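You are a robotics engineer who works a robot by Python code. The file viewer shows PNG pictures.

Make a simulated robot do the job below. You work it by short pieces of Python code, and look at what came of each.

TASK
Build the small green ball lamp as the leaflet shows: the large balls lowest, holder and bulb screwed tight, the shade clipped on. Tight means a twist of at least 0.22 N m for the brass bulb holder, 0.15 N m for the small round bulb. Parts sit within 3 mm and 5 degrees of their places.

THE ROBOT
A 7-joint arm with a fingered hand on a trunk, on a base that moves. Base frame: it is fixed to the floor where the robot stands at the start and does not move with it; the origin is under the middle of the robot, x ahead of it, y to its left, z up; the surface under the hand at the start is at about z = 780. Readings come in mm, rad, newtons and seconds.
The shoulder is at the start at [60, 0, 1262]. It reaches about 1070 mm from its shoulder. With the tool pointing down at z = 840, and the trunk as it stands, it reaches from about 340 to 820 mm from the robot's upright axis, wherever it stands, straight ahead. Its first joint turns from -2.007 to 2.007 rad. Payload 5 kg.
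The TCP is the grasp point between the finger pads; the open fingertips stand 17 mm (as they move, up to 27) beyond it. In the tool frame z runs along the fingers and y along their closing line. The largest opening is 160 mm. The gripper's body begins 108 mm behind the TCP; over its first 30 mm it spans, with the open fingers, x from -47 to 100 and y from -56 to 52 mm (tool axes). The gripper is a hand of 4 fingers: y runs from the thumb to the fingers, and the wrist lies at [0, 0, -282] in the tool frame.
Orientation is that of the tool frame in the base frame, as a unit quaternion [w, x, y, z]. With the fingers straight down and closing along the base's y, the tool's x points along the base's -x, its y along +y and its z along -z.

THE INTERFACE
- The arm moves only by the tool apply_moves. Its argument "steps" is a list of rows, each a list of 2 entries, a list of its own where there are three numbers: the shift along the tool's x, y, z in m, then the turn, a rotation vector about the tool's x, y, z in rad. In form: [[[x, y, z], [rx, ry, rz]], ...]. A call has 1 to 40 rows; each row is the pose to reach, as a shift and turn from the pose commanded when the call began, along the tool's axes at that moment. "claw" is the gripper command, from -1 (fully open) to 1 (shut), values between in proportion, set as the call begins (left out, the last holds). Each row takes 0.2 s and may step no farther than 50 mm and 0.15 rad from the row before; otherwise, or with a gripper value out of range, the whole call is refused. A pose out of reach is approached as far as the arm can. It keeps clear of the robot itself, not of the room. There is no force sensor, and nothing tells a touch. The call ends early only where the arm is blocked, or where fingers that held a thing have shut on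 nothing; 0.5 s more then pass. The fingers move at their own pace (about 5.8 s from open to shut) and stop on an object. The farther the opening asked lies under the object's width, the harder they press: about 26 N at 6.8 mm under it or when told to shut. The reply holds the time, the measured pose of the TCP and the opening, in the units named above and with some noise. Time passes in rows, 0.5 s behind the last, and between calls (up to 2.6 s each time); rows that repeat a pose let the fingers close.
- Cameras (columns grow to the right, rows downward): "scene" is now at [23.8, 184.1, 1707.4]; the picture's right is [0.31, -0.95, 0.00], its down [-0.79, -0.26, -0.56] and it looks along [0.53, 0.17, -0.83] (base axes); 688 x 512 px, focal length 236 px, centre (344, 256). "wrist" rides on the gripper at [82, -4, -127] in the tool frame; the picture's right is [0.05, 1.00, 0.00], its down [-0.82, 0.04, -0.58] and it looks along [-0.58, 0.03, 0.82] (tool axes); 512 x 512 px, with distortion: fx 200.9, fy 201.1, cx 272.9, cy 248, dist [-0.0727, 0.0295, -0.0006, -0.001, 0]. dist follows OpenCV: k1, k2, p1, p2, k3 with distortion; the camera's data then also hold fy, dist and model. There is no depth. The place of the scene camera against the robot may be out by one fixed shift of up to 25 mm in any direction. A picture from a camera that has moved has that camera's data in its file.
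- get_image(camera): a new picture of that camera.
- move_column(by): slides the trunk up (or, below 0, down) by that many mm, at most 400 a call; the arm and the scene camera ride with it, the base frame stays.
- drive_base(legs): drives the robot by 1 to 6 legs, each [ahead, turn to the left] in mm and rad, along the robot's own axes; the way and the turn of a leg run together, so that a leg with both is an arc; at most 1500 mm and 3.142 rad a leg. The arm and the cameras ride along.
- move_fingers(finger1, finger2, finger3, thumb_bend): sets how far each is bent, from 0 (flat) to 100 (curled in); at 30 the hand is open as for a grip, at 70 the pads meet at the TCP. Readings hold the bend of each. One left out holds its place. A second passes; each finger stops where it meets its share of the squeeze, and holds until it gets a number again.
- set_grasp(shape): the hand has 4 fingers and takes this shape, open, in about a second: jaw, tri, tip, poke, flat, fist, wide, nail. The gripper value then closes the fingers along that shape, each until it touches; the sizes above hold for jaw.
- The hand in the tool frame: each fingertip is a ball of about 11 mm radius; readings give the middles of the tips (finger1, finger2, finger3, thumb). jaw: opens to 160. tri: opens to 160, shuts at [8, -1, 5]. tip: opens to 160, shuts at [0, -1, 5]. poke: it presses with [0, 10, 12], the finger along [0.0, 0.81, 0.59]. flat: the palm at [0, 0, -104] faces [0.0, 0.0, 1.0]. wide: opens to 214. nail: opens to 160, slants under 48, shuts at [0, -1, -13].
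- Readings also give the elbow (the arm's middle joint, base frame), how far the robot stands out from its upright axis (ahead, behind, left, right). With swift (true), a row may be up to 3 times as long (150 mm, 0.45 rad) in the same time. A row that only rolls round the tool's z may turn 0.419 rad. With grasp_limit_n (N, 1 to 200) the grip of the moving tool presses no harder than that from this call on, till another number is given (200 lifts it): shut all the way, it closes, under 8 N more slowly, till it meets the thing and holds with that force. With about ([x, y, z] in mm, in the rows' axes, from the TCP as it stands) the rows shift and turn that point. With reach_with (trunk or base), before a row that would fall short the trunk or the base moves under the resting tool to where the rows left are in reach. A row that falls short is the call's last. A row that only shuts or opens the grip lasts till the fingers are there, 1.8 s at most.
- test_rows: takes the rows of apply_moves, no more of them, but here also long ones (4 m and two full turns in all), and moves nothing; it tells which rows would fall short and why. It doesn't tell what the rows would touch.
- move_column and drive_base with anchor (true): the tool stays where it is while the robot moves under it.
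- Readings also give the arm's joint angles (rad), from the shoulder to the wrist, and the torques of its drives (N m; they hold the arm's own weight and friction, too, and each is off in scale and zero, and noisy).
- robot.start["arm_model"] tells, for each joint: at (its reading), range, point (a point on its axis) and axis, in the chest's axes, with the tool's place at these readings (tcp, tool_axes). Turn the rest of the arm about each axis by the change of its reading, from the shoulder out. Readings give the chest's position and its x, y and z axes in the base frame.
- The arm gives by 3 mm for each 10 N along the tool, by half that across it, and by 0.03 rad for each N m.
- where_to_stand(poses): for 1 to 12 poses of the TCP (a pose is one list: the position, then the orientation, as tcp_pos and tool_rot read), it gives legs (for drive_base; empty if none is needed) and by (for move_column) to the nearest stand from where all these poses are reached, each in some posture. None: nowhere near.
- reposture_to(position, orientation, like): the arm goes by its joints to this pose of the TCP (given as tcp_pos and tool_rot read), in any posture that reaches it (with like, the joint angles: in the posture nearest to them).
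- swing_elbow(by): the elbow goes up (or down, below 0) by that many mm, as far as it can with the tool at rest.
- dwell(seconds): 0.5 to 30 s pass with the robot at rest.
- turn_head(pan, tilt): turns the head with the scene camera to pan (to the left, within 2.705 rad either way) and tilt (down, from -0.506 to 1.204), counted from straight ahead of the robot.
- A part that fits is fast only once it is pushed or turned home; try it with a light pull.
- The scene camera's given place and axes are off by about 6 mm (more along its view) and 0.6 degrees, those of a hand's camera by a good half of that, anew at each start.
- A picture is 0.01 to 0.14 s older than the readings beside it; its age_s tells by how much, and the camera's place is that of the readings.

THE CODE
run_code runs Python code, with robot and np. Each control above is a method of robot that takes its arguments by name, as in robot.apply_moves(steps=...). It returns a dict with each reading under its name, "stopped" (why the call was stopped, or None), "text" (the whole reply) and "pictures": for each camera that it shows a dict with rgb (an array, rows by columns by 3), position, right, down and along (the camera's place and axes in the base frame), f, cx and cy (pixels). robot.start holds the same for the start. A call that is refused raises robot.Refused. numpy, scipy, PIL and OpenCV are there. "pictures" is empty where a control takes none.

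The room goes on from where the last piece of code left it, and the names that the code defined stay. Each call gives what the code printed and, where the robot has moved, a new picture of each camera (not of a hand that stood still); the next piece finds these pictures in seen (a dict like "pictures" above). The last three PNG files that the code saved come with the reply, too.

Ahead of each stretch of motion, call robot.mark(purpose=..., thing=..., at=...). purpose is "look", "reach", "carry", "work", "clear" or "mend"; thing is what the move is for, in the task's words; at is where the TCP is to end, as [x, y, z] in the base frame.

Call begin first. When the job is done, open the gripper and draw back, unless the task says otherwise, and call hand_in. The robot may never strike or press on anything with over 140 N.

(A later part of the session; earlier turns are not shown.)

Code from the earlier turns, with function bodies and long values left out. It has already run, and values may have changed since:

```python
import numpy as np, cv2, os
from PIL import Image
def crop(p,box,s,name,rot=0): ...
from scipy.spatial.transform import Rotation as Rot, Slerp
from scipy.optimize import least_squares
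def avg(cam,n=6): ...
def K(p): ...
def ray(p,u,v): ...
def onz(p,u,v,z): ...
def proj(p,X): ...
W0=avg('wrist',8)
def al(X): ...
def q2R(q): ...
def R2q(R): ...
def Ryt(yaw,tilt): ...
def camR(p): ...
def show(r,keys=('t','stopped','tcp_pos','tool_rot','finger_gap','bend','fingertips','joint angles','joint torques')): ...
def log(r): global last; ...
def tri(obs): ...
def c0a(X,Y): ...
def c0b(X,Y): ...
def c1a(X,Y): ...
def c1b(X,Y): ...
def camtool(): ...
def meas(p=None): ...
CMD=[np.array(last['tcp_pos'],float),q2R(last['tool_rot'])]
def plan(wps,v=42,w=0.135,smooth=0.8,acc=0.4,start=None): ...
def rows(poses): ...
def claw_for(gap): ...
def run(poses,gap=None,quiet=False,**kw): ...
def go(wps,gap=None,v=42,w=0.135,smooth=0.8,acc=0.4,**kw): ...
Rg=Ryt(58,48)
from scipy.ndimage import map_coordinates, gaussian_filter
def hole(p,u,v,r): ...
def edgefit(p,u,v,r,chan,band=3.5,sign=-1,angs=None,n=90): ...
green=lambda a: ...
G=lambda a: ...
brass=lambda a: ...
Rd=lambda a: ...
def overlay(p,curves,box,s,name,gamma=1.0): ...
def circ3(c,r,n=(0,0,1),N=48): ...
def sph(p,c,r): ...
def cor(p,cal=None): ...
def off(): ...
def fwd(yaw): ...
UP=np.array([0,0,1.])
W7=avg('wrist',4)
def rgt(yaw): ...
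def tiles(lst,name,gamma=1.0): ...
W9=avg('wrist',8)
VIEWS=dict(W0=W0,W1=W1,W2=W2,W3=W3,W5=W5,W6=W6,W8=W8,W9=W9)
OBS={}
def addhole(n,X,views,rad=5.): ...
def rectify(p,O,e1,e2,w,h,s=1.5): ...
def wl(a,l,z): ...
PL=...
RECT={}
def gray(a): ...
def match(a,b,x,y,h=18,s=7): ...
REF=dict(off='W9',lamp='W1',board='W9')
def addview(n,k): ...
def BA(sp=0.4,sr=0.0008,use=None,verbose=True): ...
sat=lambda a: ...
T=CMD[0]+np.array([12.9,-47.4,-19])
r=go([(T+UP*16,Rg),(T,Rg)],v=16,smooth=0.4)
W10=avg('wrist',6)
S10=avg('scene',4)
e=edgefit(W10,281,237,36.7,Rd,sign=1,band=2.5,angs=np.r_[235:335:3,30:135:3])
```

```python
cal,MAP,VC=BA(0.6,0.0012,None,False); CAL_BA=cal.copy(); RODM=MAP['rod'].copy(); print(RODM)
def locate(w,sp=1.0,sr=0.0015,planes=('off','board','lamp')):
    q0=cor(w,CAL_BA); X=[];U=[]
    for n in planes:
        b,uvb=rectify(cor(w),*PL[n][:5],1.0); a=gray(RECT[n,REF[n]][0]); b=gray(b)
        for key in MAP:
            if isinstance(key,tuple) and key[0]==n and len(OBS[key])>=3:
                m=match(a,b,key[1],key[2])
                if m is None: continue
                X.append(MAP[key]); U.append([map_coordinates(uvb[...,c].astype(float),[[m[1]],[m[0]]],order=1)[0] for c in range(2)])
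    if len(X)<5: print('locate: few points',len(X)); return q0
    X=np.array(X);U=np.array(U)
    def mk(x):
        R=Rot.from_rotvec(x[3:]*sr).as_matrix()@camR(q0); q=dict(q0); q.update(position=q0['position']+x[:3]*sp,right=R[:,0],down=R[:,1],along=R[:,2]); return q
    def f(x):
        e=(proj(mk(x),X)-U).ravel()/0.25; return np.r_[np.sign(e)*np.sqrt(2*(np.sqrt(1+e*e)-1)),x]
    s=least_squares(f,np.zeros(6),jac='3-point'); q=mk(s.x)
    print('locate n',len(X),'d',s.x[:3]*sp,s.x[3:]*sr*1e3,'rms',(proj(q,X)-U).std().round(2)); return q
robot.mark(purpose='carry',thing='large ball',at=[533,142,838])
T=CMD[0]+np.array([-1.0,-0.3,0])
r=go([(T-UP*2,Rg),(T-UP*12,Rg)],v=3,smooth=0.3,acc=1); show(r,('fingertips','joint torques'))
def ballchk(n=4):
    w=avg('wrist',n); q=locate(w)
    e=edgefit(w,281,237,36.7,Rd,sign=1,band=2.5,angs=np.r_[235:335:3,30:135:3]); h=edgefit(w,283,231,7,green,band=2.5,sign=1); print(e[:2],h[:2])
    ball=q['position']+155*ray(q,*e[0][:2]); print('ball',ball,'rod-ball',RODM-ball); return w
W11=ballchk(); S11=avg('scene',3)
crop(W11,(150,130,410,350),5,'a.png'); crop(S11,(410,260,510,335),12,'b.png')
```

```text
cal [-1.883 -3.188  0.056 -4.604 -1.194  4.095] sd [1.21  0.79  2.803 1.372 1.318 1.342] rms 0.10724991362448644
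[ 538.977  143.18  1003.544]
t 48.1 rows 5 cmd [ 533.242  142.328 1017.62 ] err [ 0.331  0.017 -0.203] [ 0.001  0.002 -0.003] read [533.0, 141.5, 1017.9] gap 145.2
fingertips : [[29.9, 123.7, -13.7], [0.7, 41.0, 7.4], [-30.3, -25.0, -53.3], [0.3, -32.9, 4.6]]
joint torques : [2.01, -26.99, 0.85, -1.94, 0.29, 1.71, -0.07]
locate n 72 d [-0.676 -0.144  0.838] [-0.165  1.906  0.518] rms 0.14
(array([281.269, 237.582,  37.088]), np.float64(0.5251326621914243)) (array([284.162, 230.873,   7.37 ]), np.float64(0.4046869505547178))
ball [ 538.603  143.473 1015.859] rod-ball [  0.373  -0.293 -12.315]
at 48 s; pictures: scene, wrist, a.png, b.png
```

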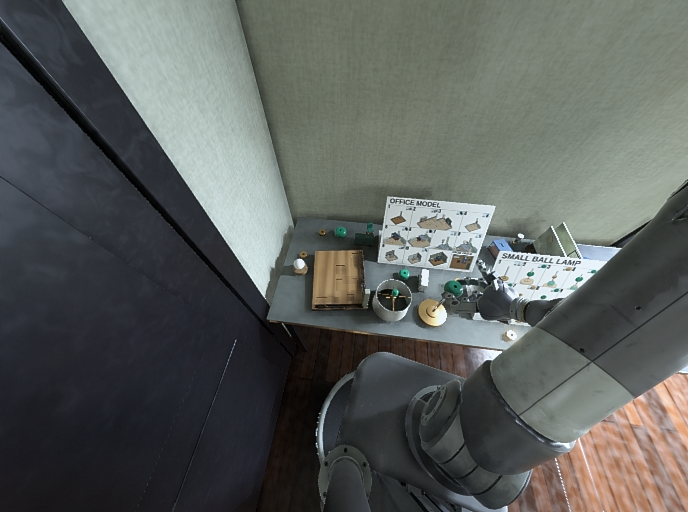

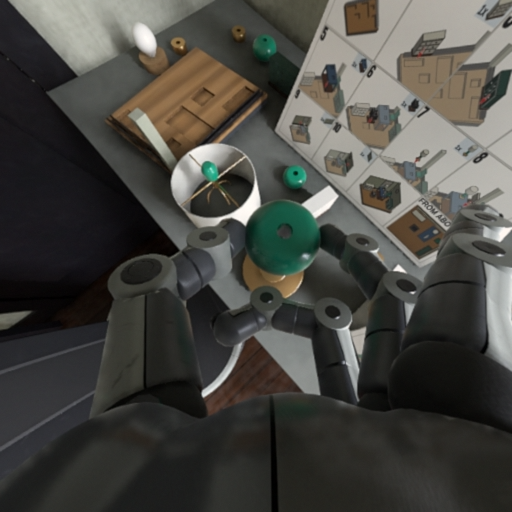

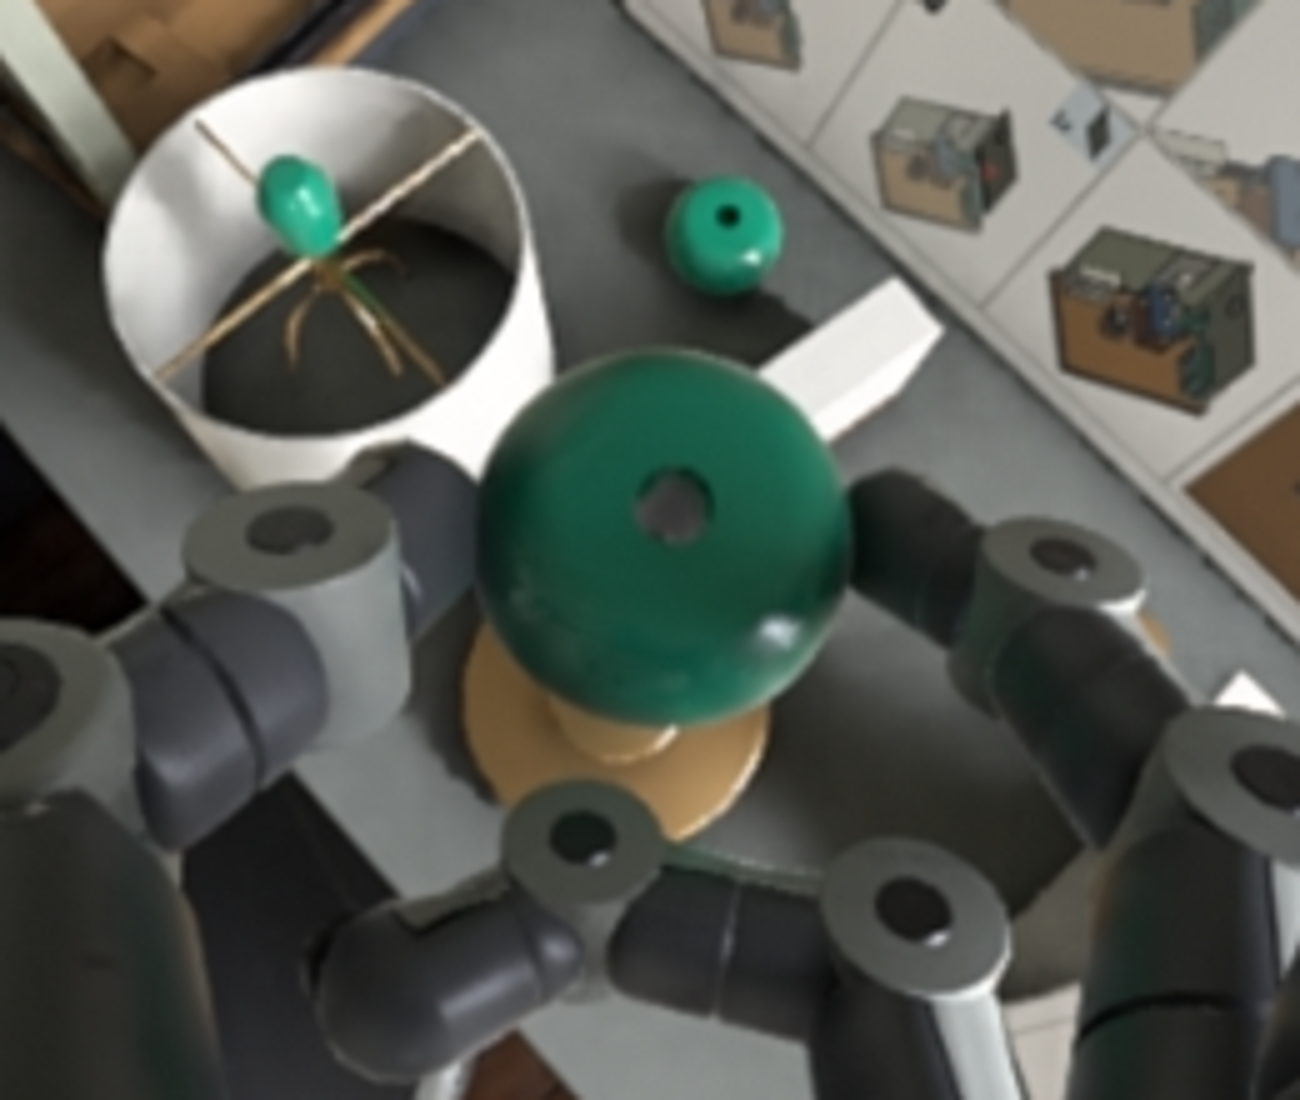

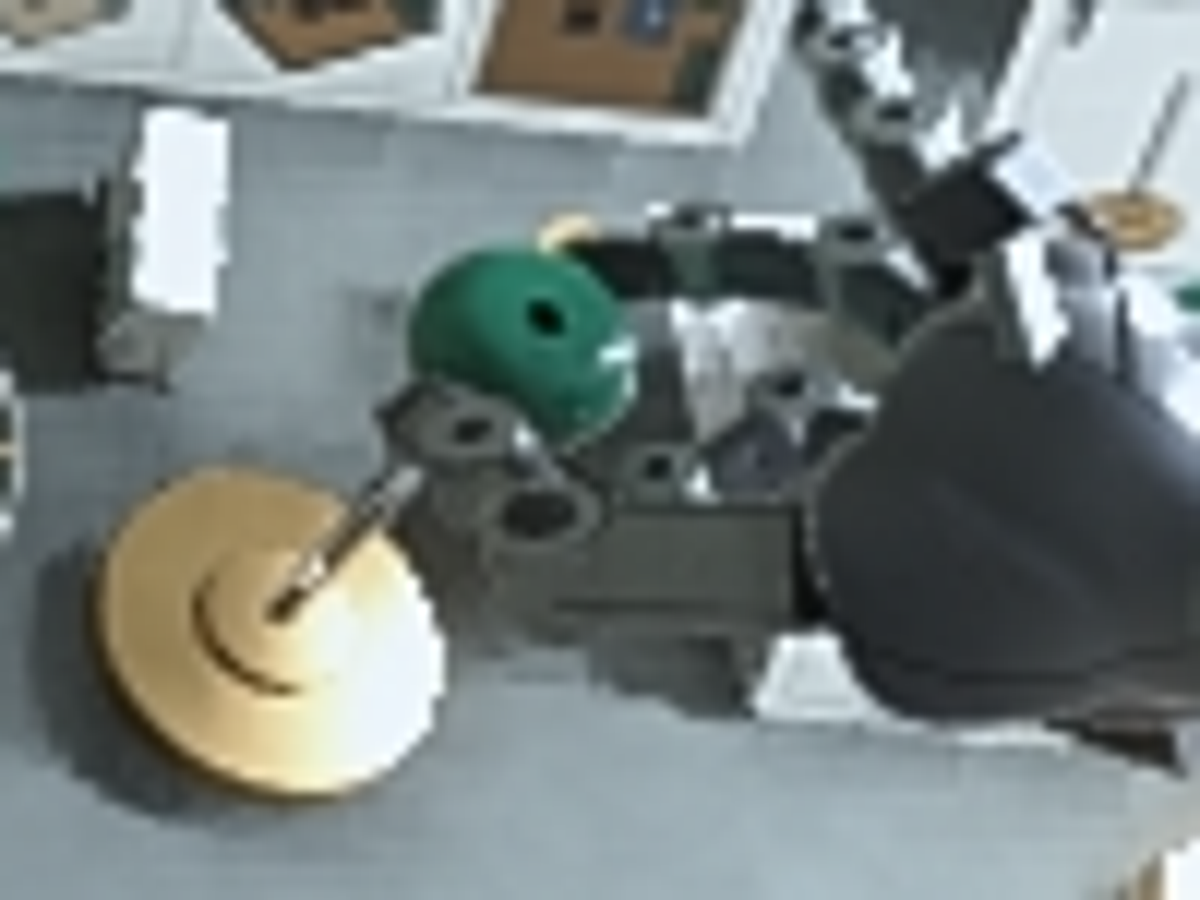

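```python
r=go([(CMD[0]-UP*45,Rg)],v=6,acc=0.3); show(r,('fingertips','joint torques'))
W12=ballchk(); S12=avg('scene',3)
crop(W12,(150,130,410,350),5,'a.png'); crop(S12,(410,260,510,335),12,'b.png')
```

```text
t 50.9 rows 10 cmd [533.242 142.328 972.62 ] err [-0.382 -1.265  0.024] [ 0.     0.001 -0.003] read [531.9, 143.2, 973.4] gap 144.9
fingertips : [[29.9, 123.7, -13.7], [0.0, 41.9, 7.1], [-30.3, -25.0, -53.3], [0.1, -32.6, 2.4]]
joint torques : [1.69, -28.87, 1.17, -0.15, -0.2, 1.46, -0.04]
locate n 56 d [-0.152  1.293  1.816] [0.257 2.643 0.785] rms 0.27
(array([282.269, 237.601,  36.997]), np.float64(0.4116639551524069)) (array([285.633, 228.288,   9.277]), np.float64(0.6615952825178815))
ball [539.016 143.142 972.062] rod-ball [-0.039  0.038 31.482]
at 51 s; pictures: scene, wrist, a.png, b.png
```

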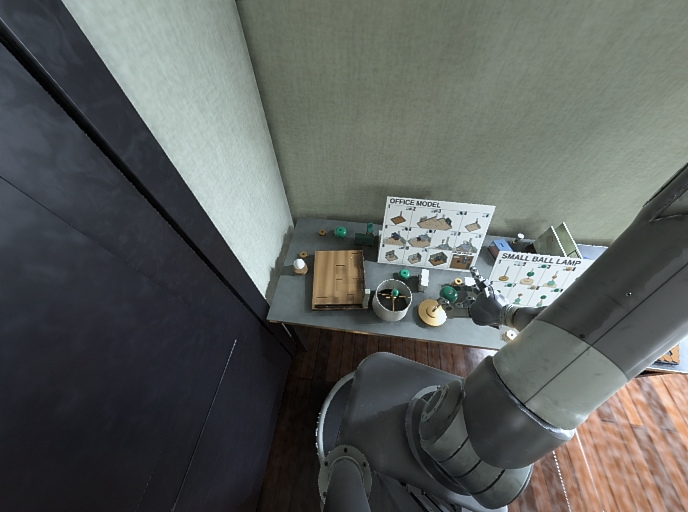

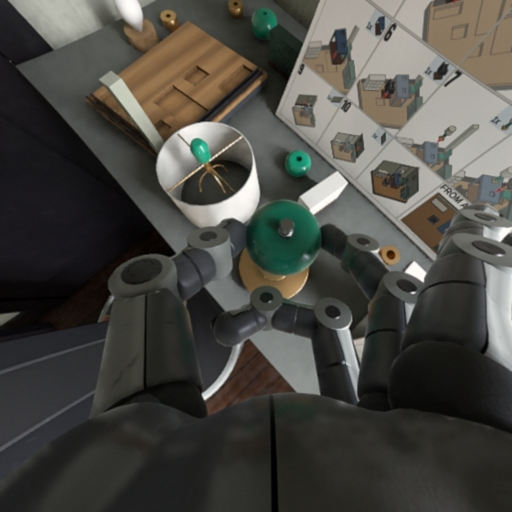

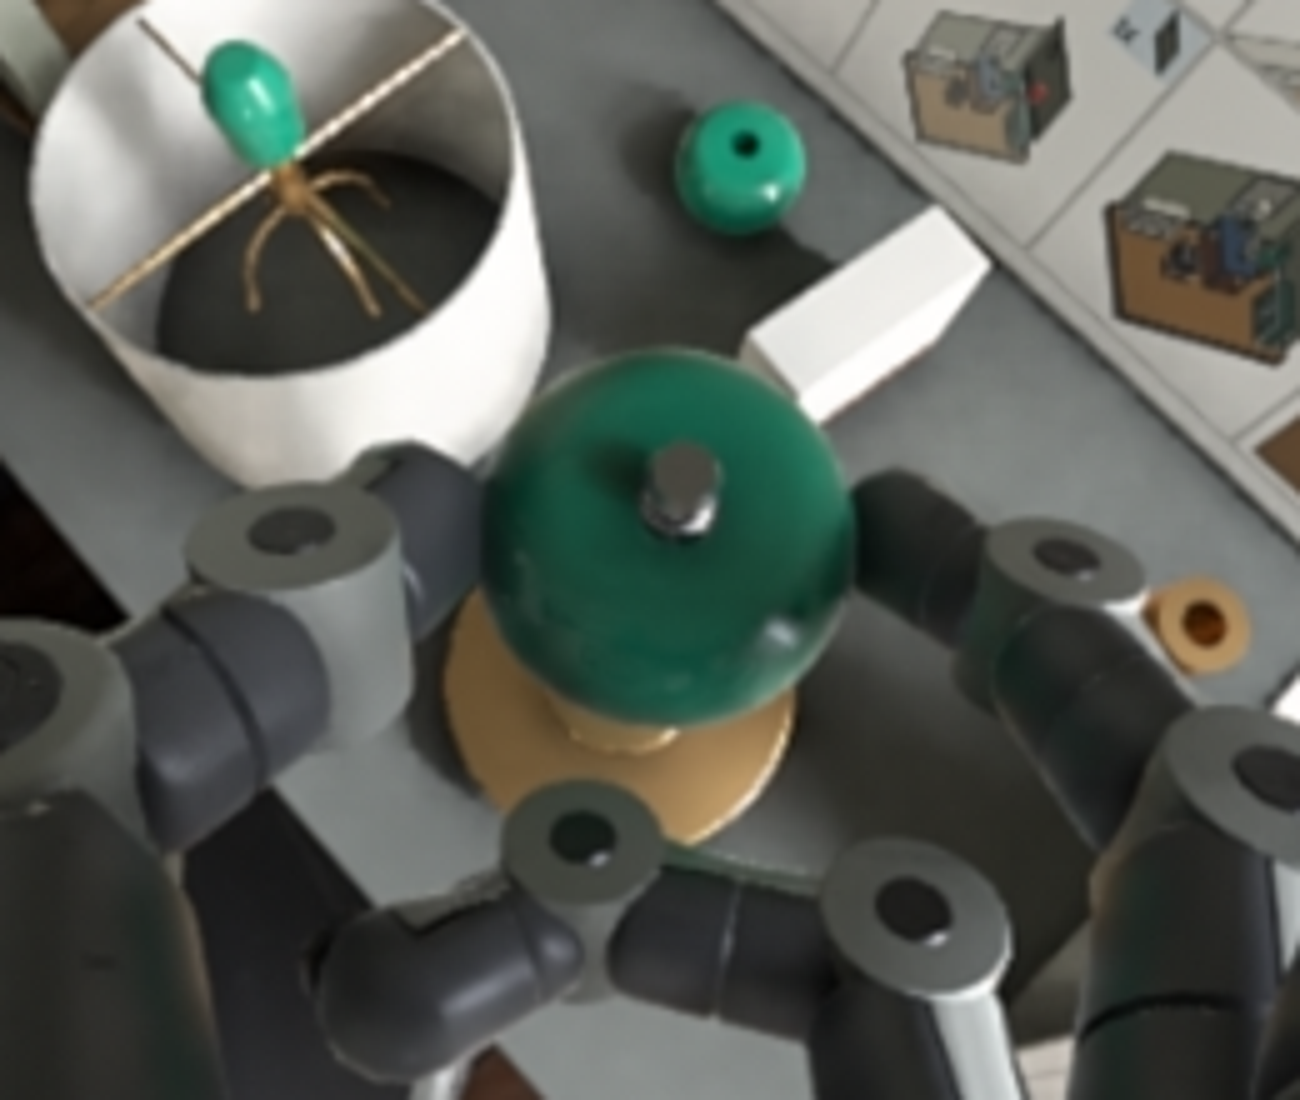

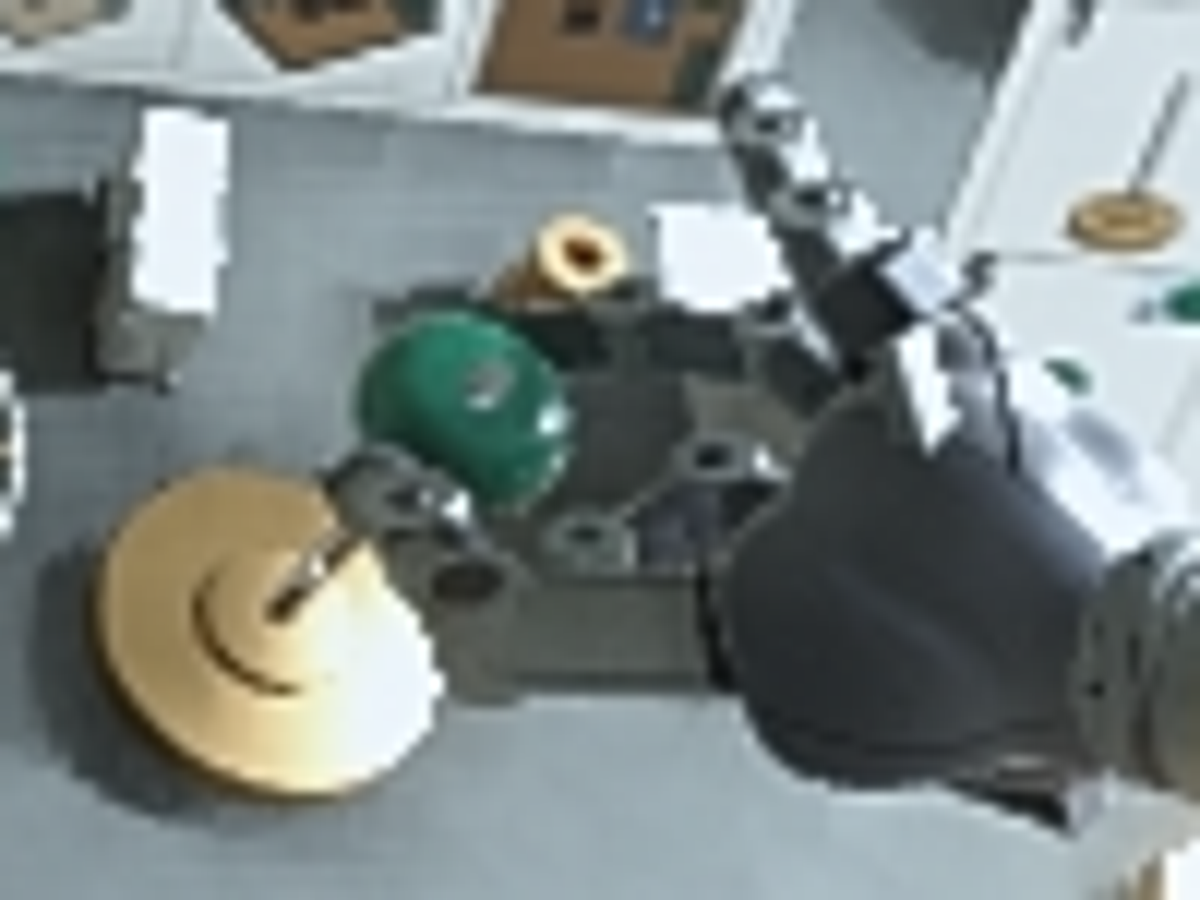

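```python
T=CMD[0]+rgt(58)*0.8
r=go([(T-UP*15,Rg),(T-UP*123,Rg)],v=10,acc=0.3); show(r,('fingertips','joint torques'))
W13=ballchk(); S13=avg('scene',3)
crop(W13,(150,130,410,350),5,'a.png'); crop(S13,(410,260,510,335),12,'b.png')
```

```text
t 54.1 rows 15 cmd [533.92  141.904 849.62 ] err [-0.901 -0.72   0.523] [ 0.001  0.003 -0.002] read [532.4, 142.7, 850.5] gap 144.6
fingertips : [[29.9, 123.7, -13.7], [0.5, 41.4, 8.0], [-30.3, -25.0, -53.3], [0.1, -32.6, 2.4]]
joint torques : [1.06, -35.26, 1.05, 1.34, -0.26, 1.45, -0.05]
locate: few points 4
(array([283.569, 237.519,  36.837]), np.float64(0.5406222314665273)) (array([275.71 , 230.127,   4.426]), np.float64(1.0172567400530064))
ball [540.661 141.361 847.885] rod-ball [ -1.684   1.819 155.659]
at 54 s; pictures: scene, wrist, a.png, b.png
```

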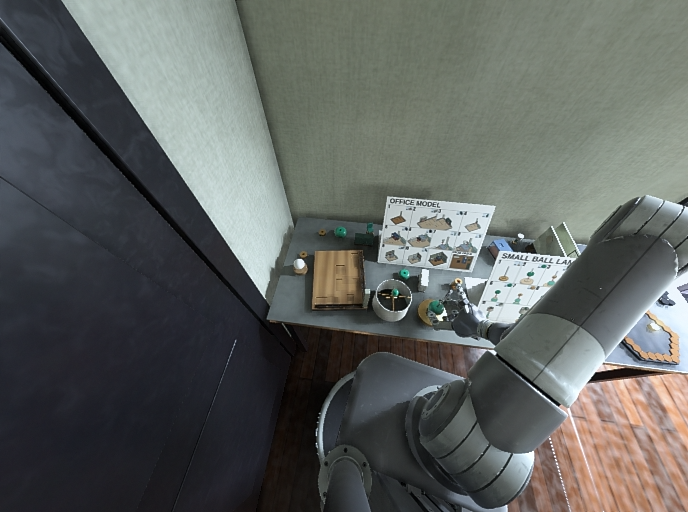

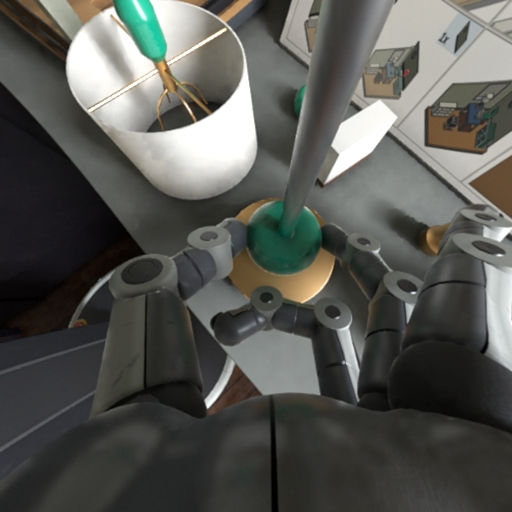

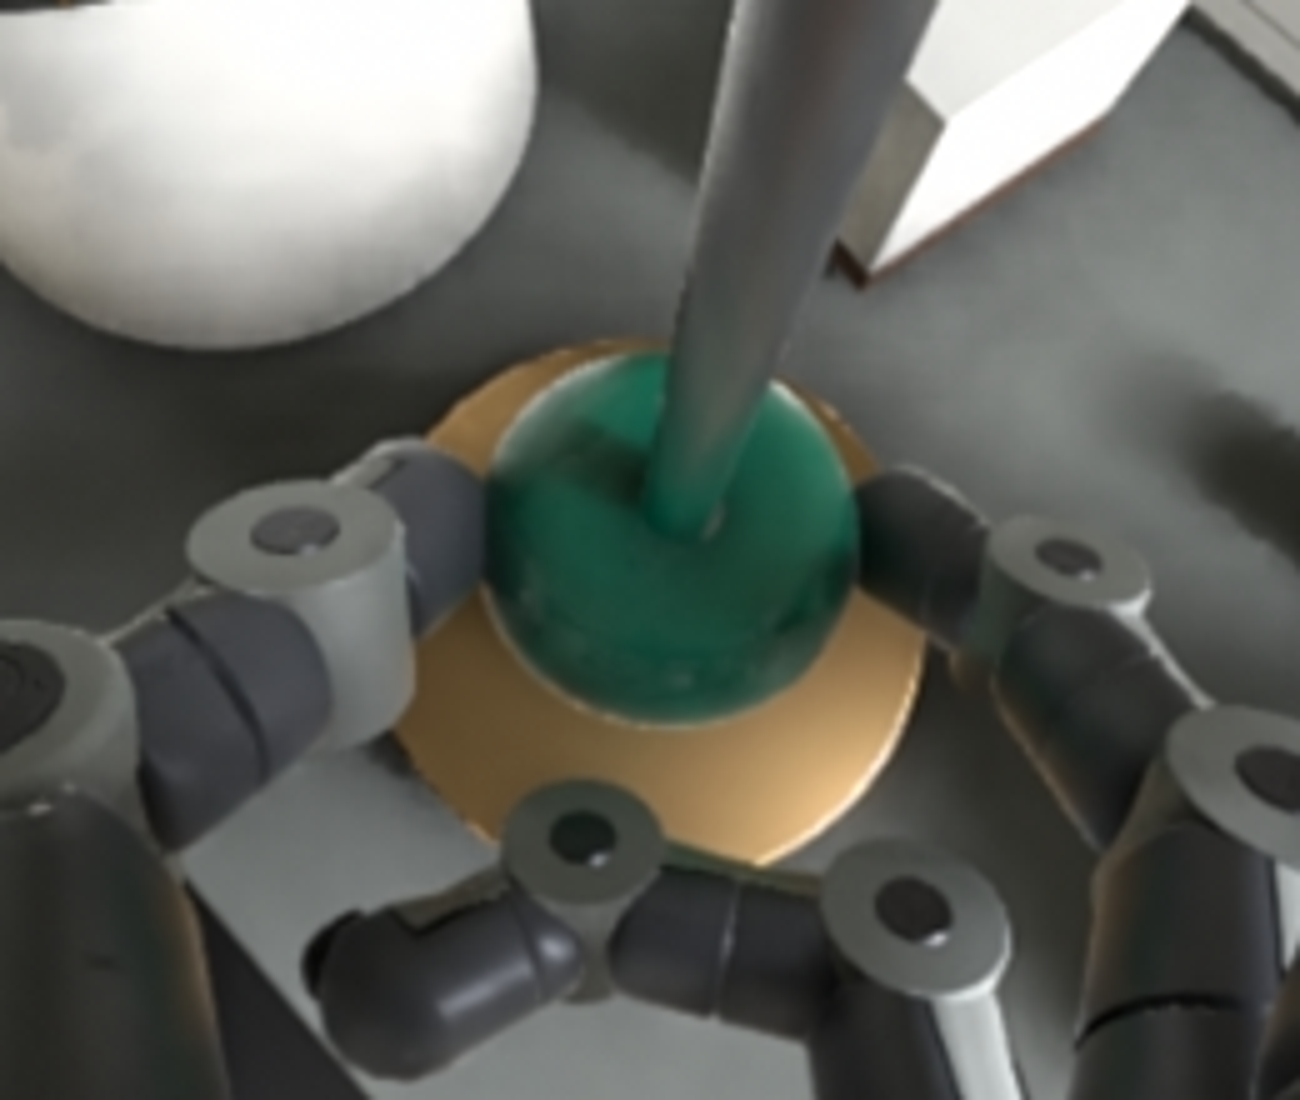

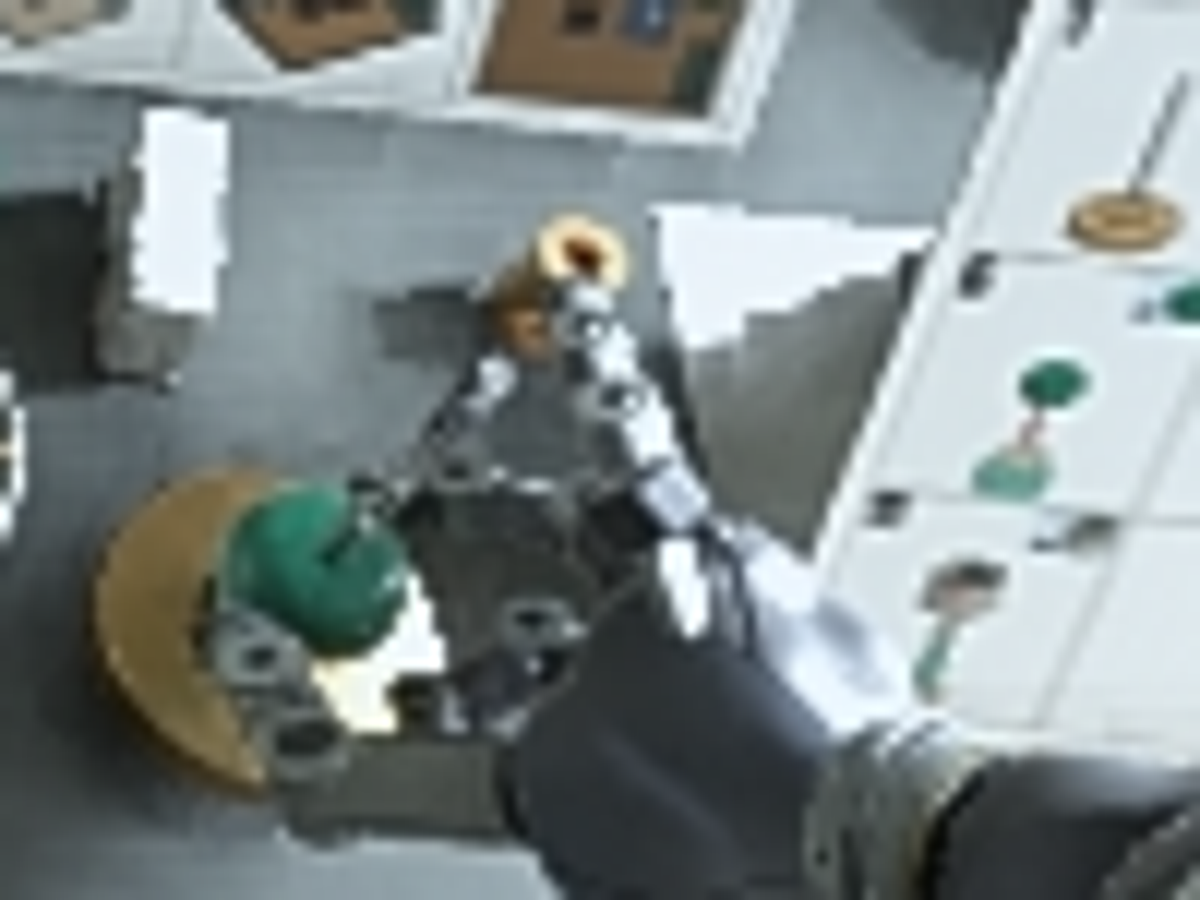

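```python
def edgepts(q,X,chan,sign,band=2.5,closed=True):
    uv=proj(q,X); t=np.roll(uv,-1,0)-np.roll(uv,1,0); n=np.c_[t[:,1],-t[:,0]]; n/=np.linalg.norm(n,axis=1)[:,None]
    n*=np.sign(((uv-uv.mean(0))*n).sum(1))[:,None]
    rr=np.linspace(-band,band,51); g=chan(np.asarray(q['rgb'],float))
    pr=map_coordinates(g,[uv[:,1:]+n[:,1:]*rr,uv[:,:1]+n[:,:1]*rr],order=3)
    gr=np.gradient(pr,axis=1)/(rr[1]-rr[0]); gr=np.abs(gr) if sign==0 else (sign*gr).clip(0); d=gr**4
    return uv+n*((d*rr).sum(1)/(d.sum(1)+1e-12))[:,None],n,gr.max(1)
Q12=locate(W12); Q13=cor(W13,CAL_BA)
ims=[]
for q in [VC['W2'],VC['W8'],VC['W9'],Q12]:
    c=RODM.copy(); u,v=proj(q,[c[0],c[1],810])[0].astype(int)
    overlay(q,[proj(q,circ3([c[0],c[1],z],24.5)) for z in (805,825)]+[proj(q,circ3([c[0],c[1],795],56))],(u-36,v-36,u+36,v+36),9,'t.png'); ims.append(np.array(Image.open('t.png')))
Image.fromarray(np.vstack([np.hstack(ims[:2]),np.hstack(ims[2:])])).save('a.png'); os.remove('t.png')
q=VC['W1']; overlay(q,[proj(q,circ3([c[0],c[1],z],24.5)) for z in (805,825)]+[proj(q,circ3([c[0],c[1],795],56))],(400,155,490,225),12,'b.png')
print(tri([(VC['W1'],437,192),(VC['W9'],290.7,288.3)]))
```

```text
locate n 56 d [-0.152  1.293  1.816] [0.257 2.643 0.785] rms 0.27
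(array([536.118, 143.555, 802.691]), array([-1.429,  2.317, -2.33 ,  0.75 ]))
at 54 s; pictures: a.png, b.png
```

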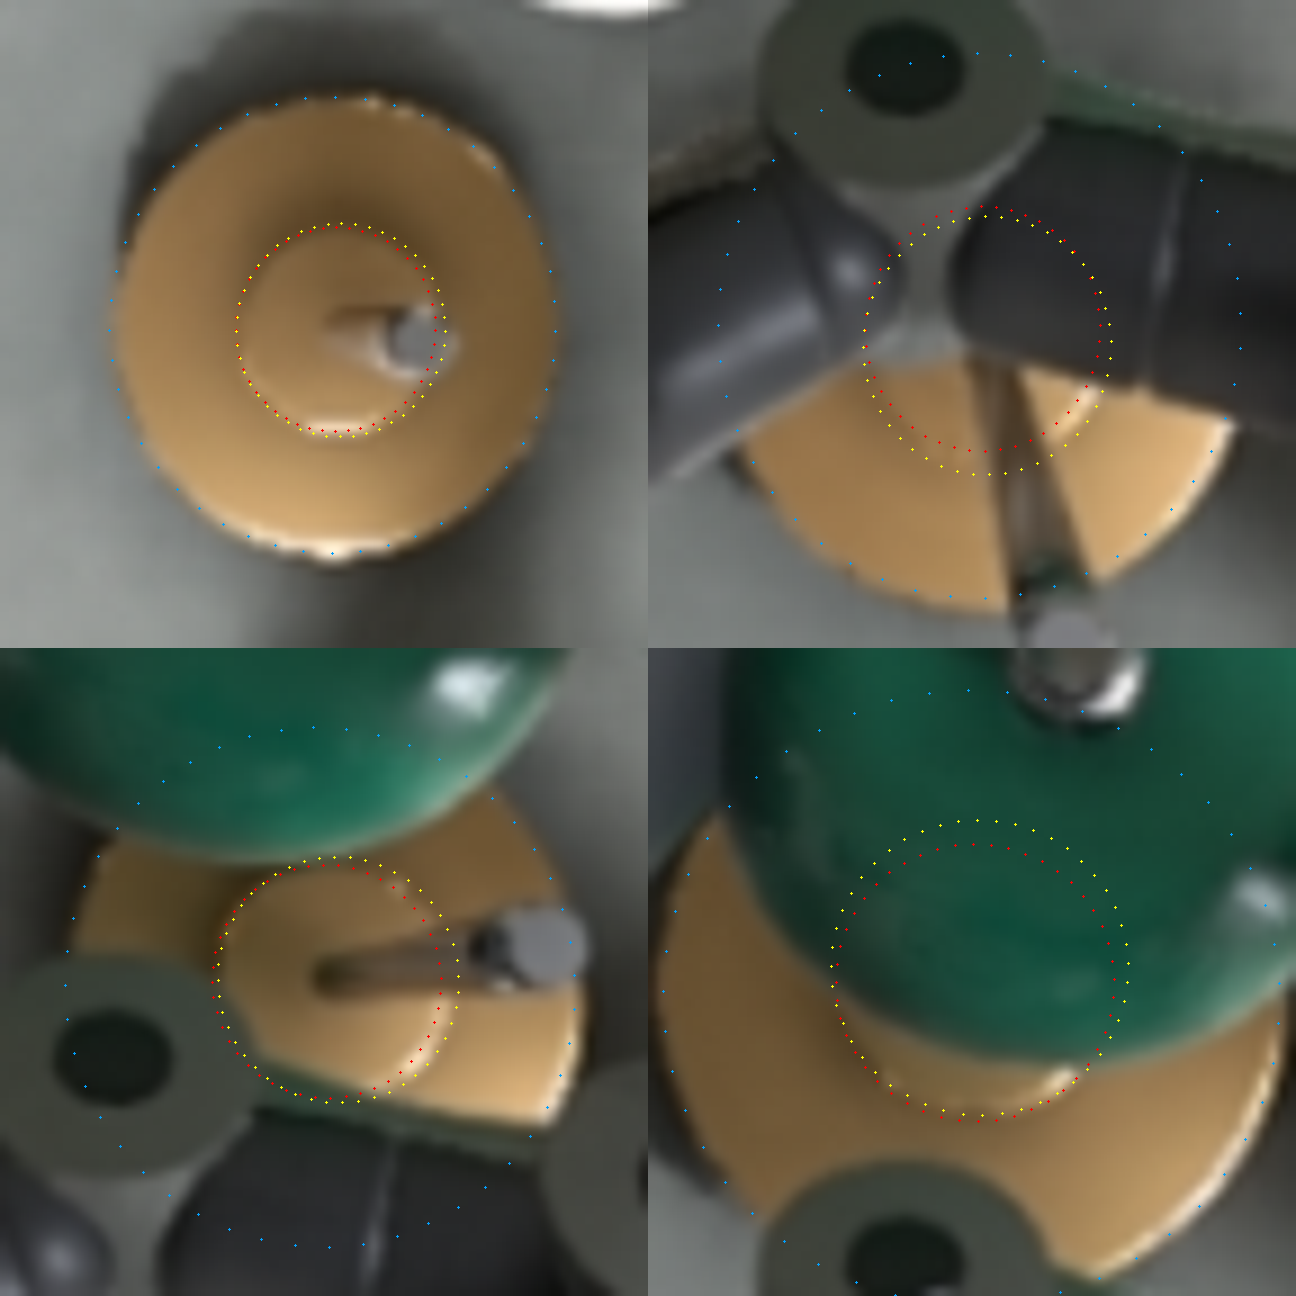

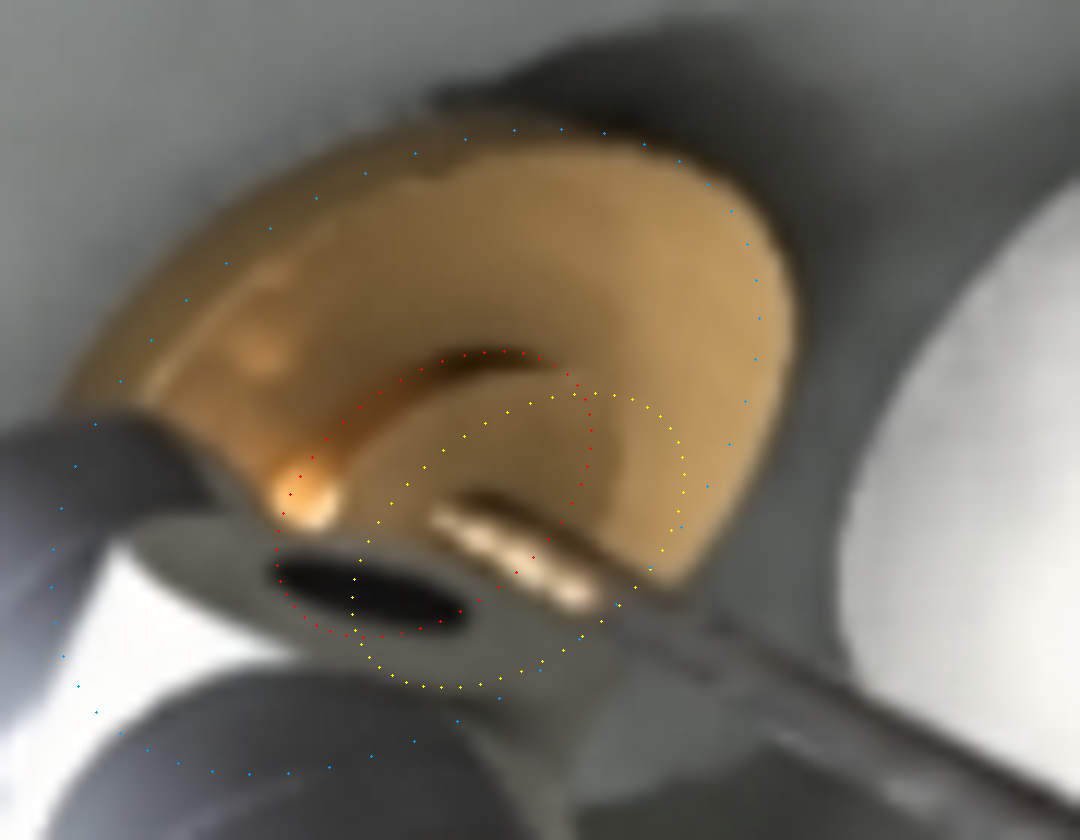

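```python
r=go([(CMD[0]+rgt(58)*0.6-UP*15.5,Rg)],v=5,acc=0.5); show(r,('fingertips','joint torques'))
W14=ballchk()
robot.mark(purpose='clear',thing='large ball',at=CMD[0].tolist())
r=log(robot.move_fingers(finger2=50,thumb_bend=54)); show(r,('bend','fingertips','joint torques'))
W15=ballchk(); S15=avg('scene',3)
tiles([(W14,282,240,65,5),(W15,282,240,65,5)],'a.png'); crop(S15,(410,260,510,335),12,'b.png')
```

```text
t 55.6 rows 5 cmd [534.429 141.586 834.12 ] err [-1.699  1.235  0.144] [ 0.001  0.003 -0.001] read [533.3, 142.3, 834.7] gap 144.6
fingertips : [[29.9, 123.7, -13.7], [-0.3, 41.7, 7.3], [-30.3, -25.0, -53.3], [0.1, -32.6, 2.4]]
joint torques : [1.53, -35.14, 1.03, 0.94, -0.17, 1.52, -0.08]
locate: few points 3
(array([283.497, 237.673,  36.478]), np.float64(0.6475896701346555)) (array([282.535, 238.96 ,   4.457]), np.float64(0.6678771183728999))
ball [540.233 142.968 831.939] rod-ball [ -1.256   0.212 171.605]
bend : [1.0, 50.0, 100.0, 54.0]
fingertips : [[29.9, 123.7, -13.7], [-0.2, 50.4, 7.5], [-30.3, -25.0, -53.3], [-0.2, -45.9, 3.8]]
joint torques : [1.35, -34.2, 0.83, 0.96, -0.2, 1.37, -0.02]
locate: few points 3
(array([282.613, 237.438,  36.57 ]), np.float64(0.4834003927184615)) (array([283.495, 239.526,   4.511]), np.float64(0.49785548165782717))
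ball [539.663 143.251 832.133] rod-ball [ -0.687  -0.071 171.411]
at 57 s; pictures: scene, wrist, a.png, b.png
```

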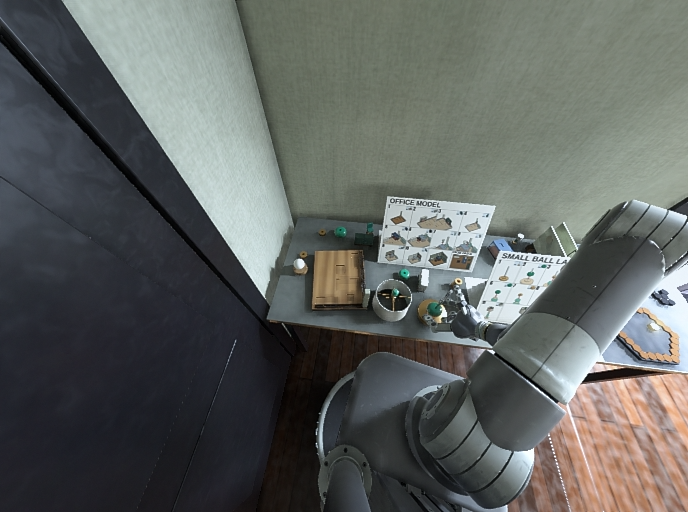

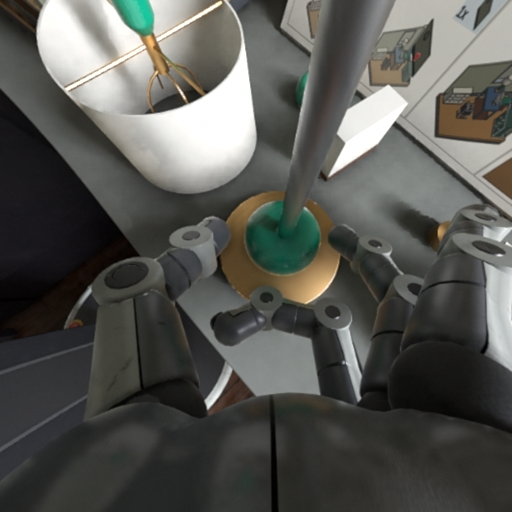

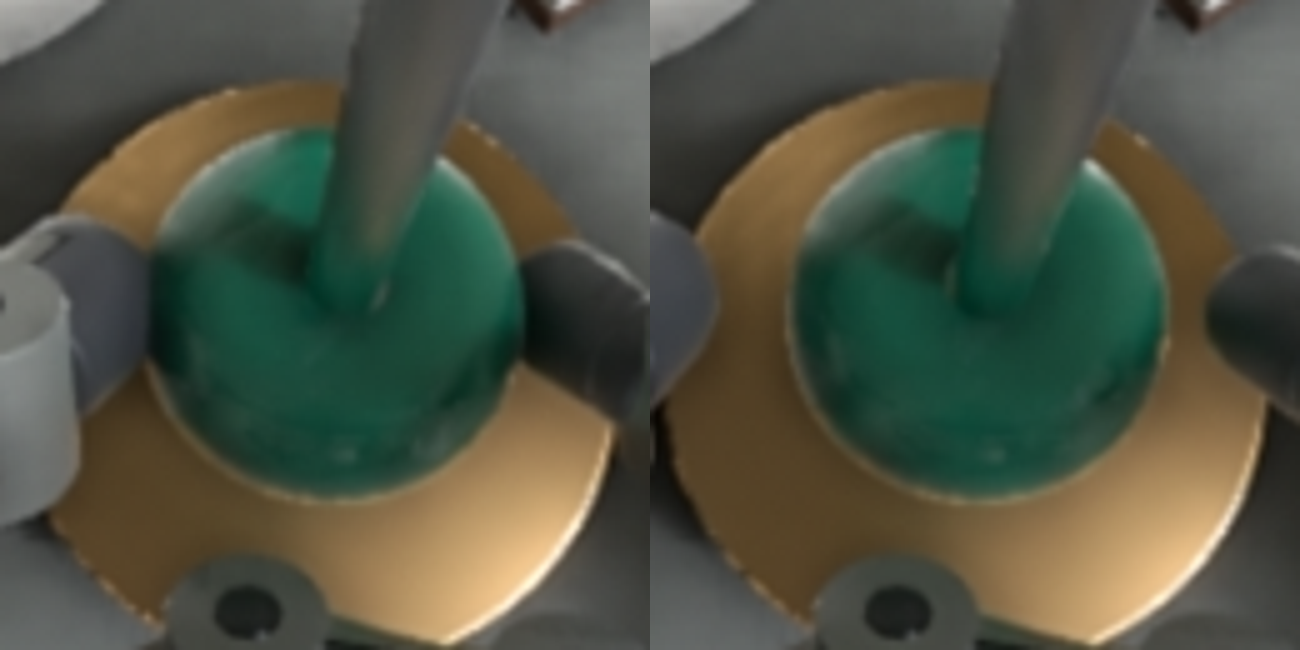

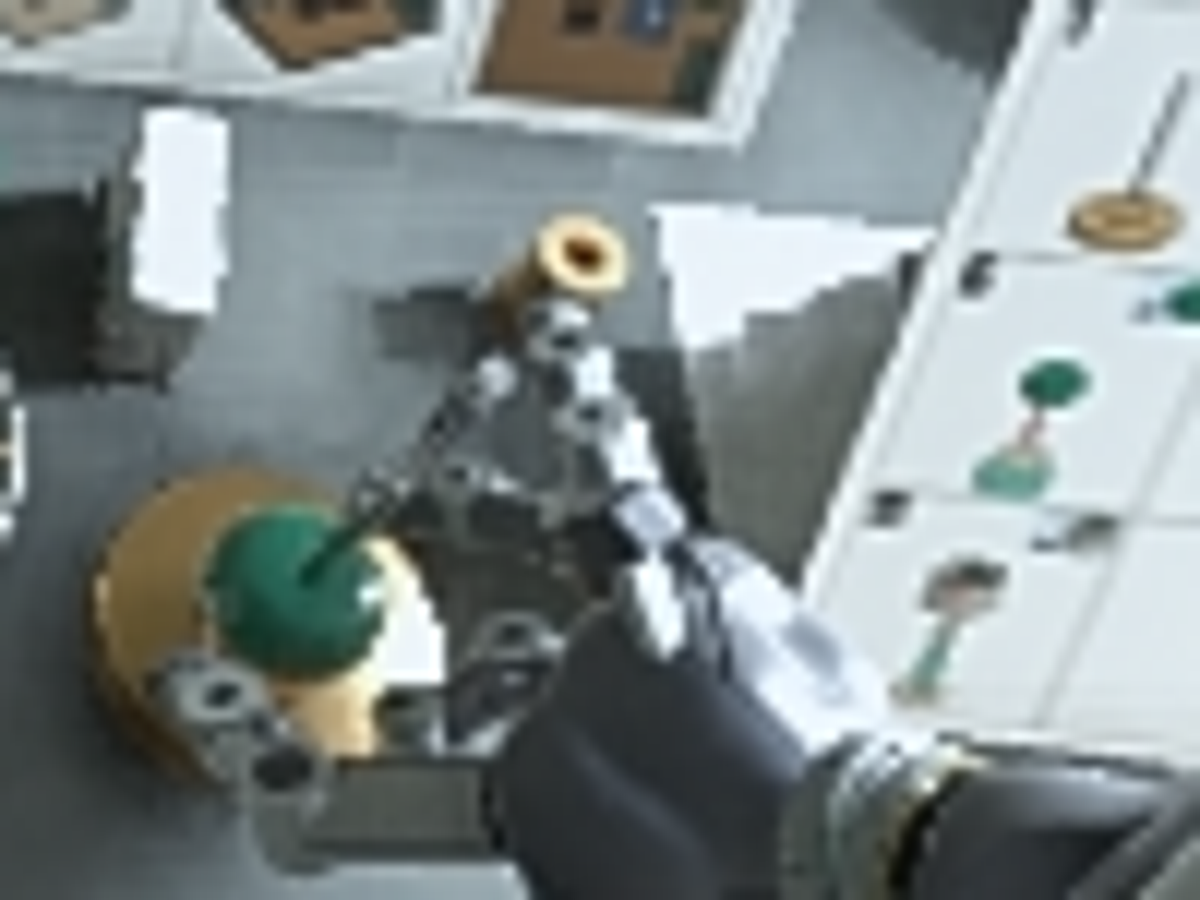

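```python
robot.mark(purpose='reach',thing='spacer',at=[551,-157,796])
R5=Ryt(5,48)
ps=plan([(CMD[0]-fwd(58)*45+UP*35,Rg),([482,55,895],Ryt(45,48)),([485,-60,905],Ryt(15,48)),([540,-158,880],R5)],v=32,acc=0.3)
print(len(ps),robot.test_rows(steps=rows(ps+[(np.array([551,-157,796.]),R5)]))['text'])
r=run(ps); show(r,('joint angles',))
r=log(robot.move_fingers(finger2=56,thumb_bend=56)); show(r,('bend','fingertips'))
W16=avg('wrist',4); S16=avg('scene',3)
crop(W16,(0,0,512,512),2.5,'a.png')
```

```text
14 every row is in reach
fingertips at the last pose, as now bent (base frame): [[571.0, -279.0, 827.0], [560.0, -207.0, 791.0], [489.0, -137.0, 809.0], [549.0, -111.0, 793.0]]
t 59.8 rows 14 cmd [ 540. -158.  880.] err [-0.524 -2.331  0.851] [0.004 0.005 0.006] read [539.9, -157.9, 881.0] gap 157.6
joint angles : [0.735, 0.997, -0.389, 2.149, 1.637, 1.302, -1.709]
bend : [1.0, 55.0, 100.0, 56.0]
fingertips : [[29.9, 123.7, -13.7], [-0.2, 38.6, 6.9], [-30.3, -25.0, -53.3], [0.2, -41.1, 4.1]]
at 61 s; pictures: scene, wrist, a.png
```

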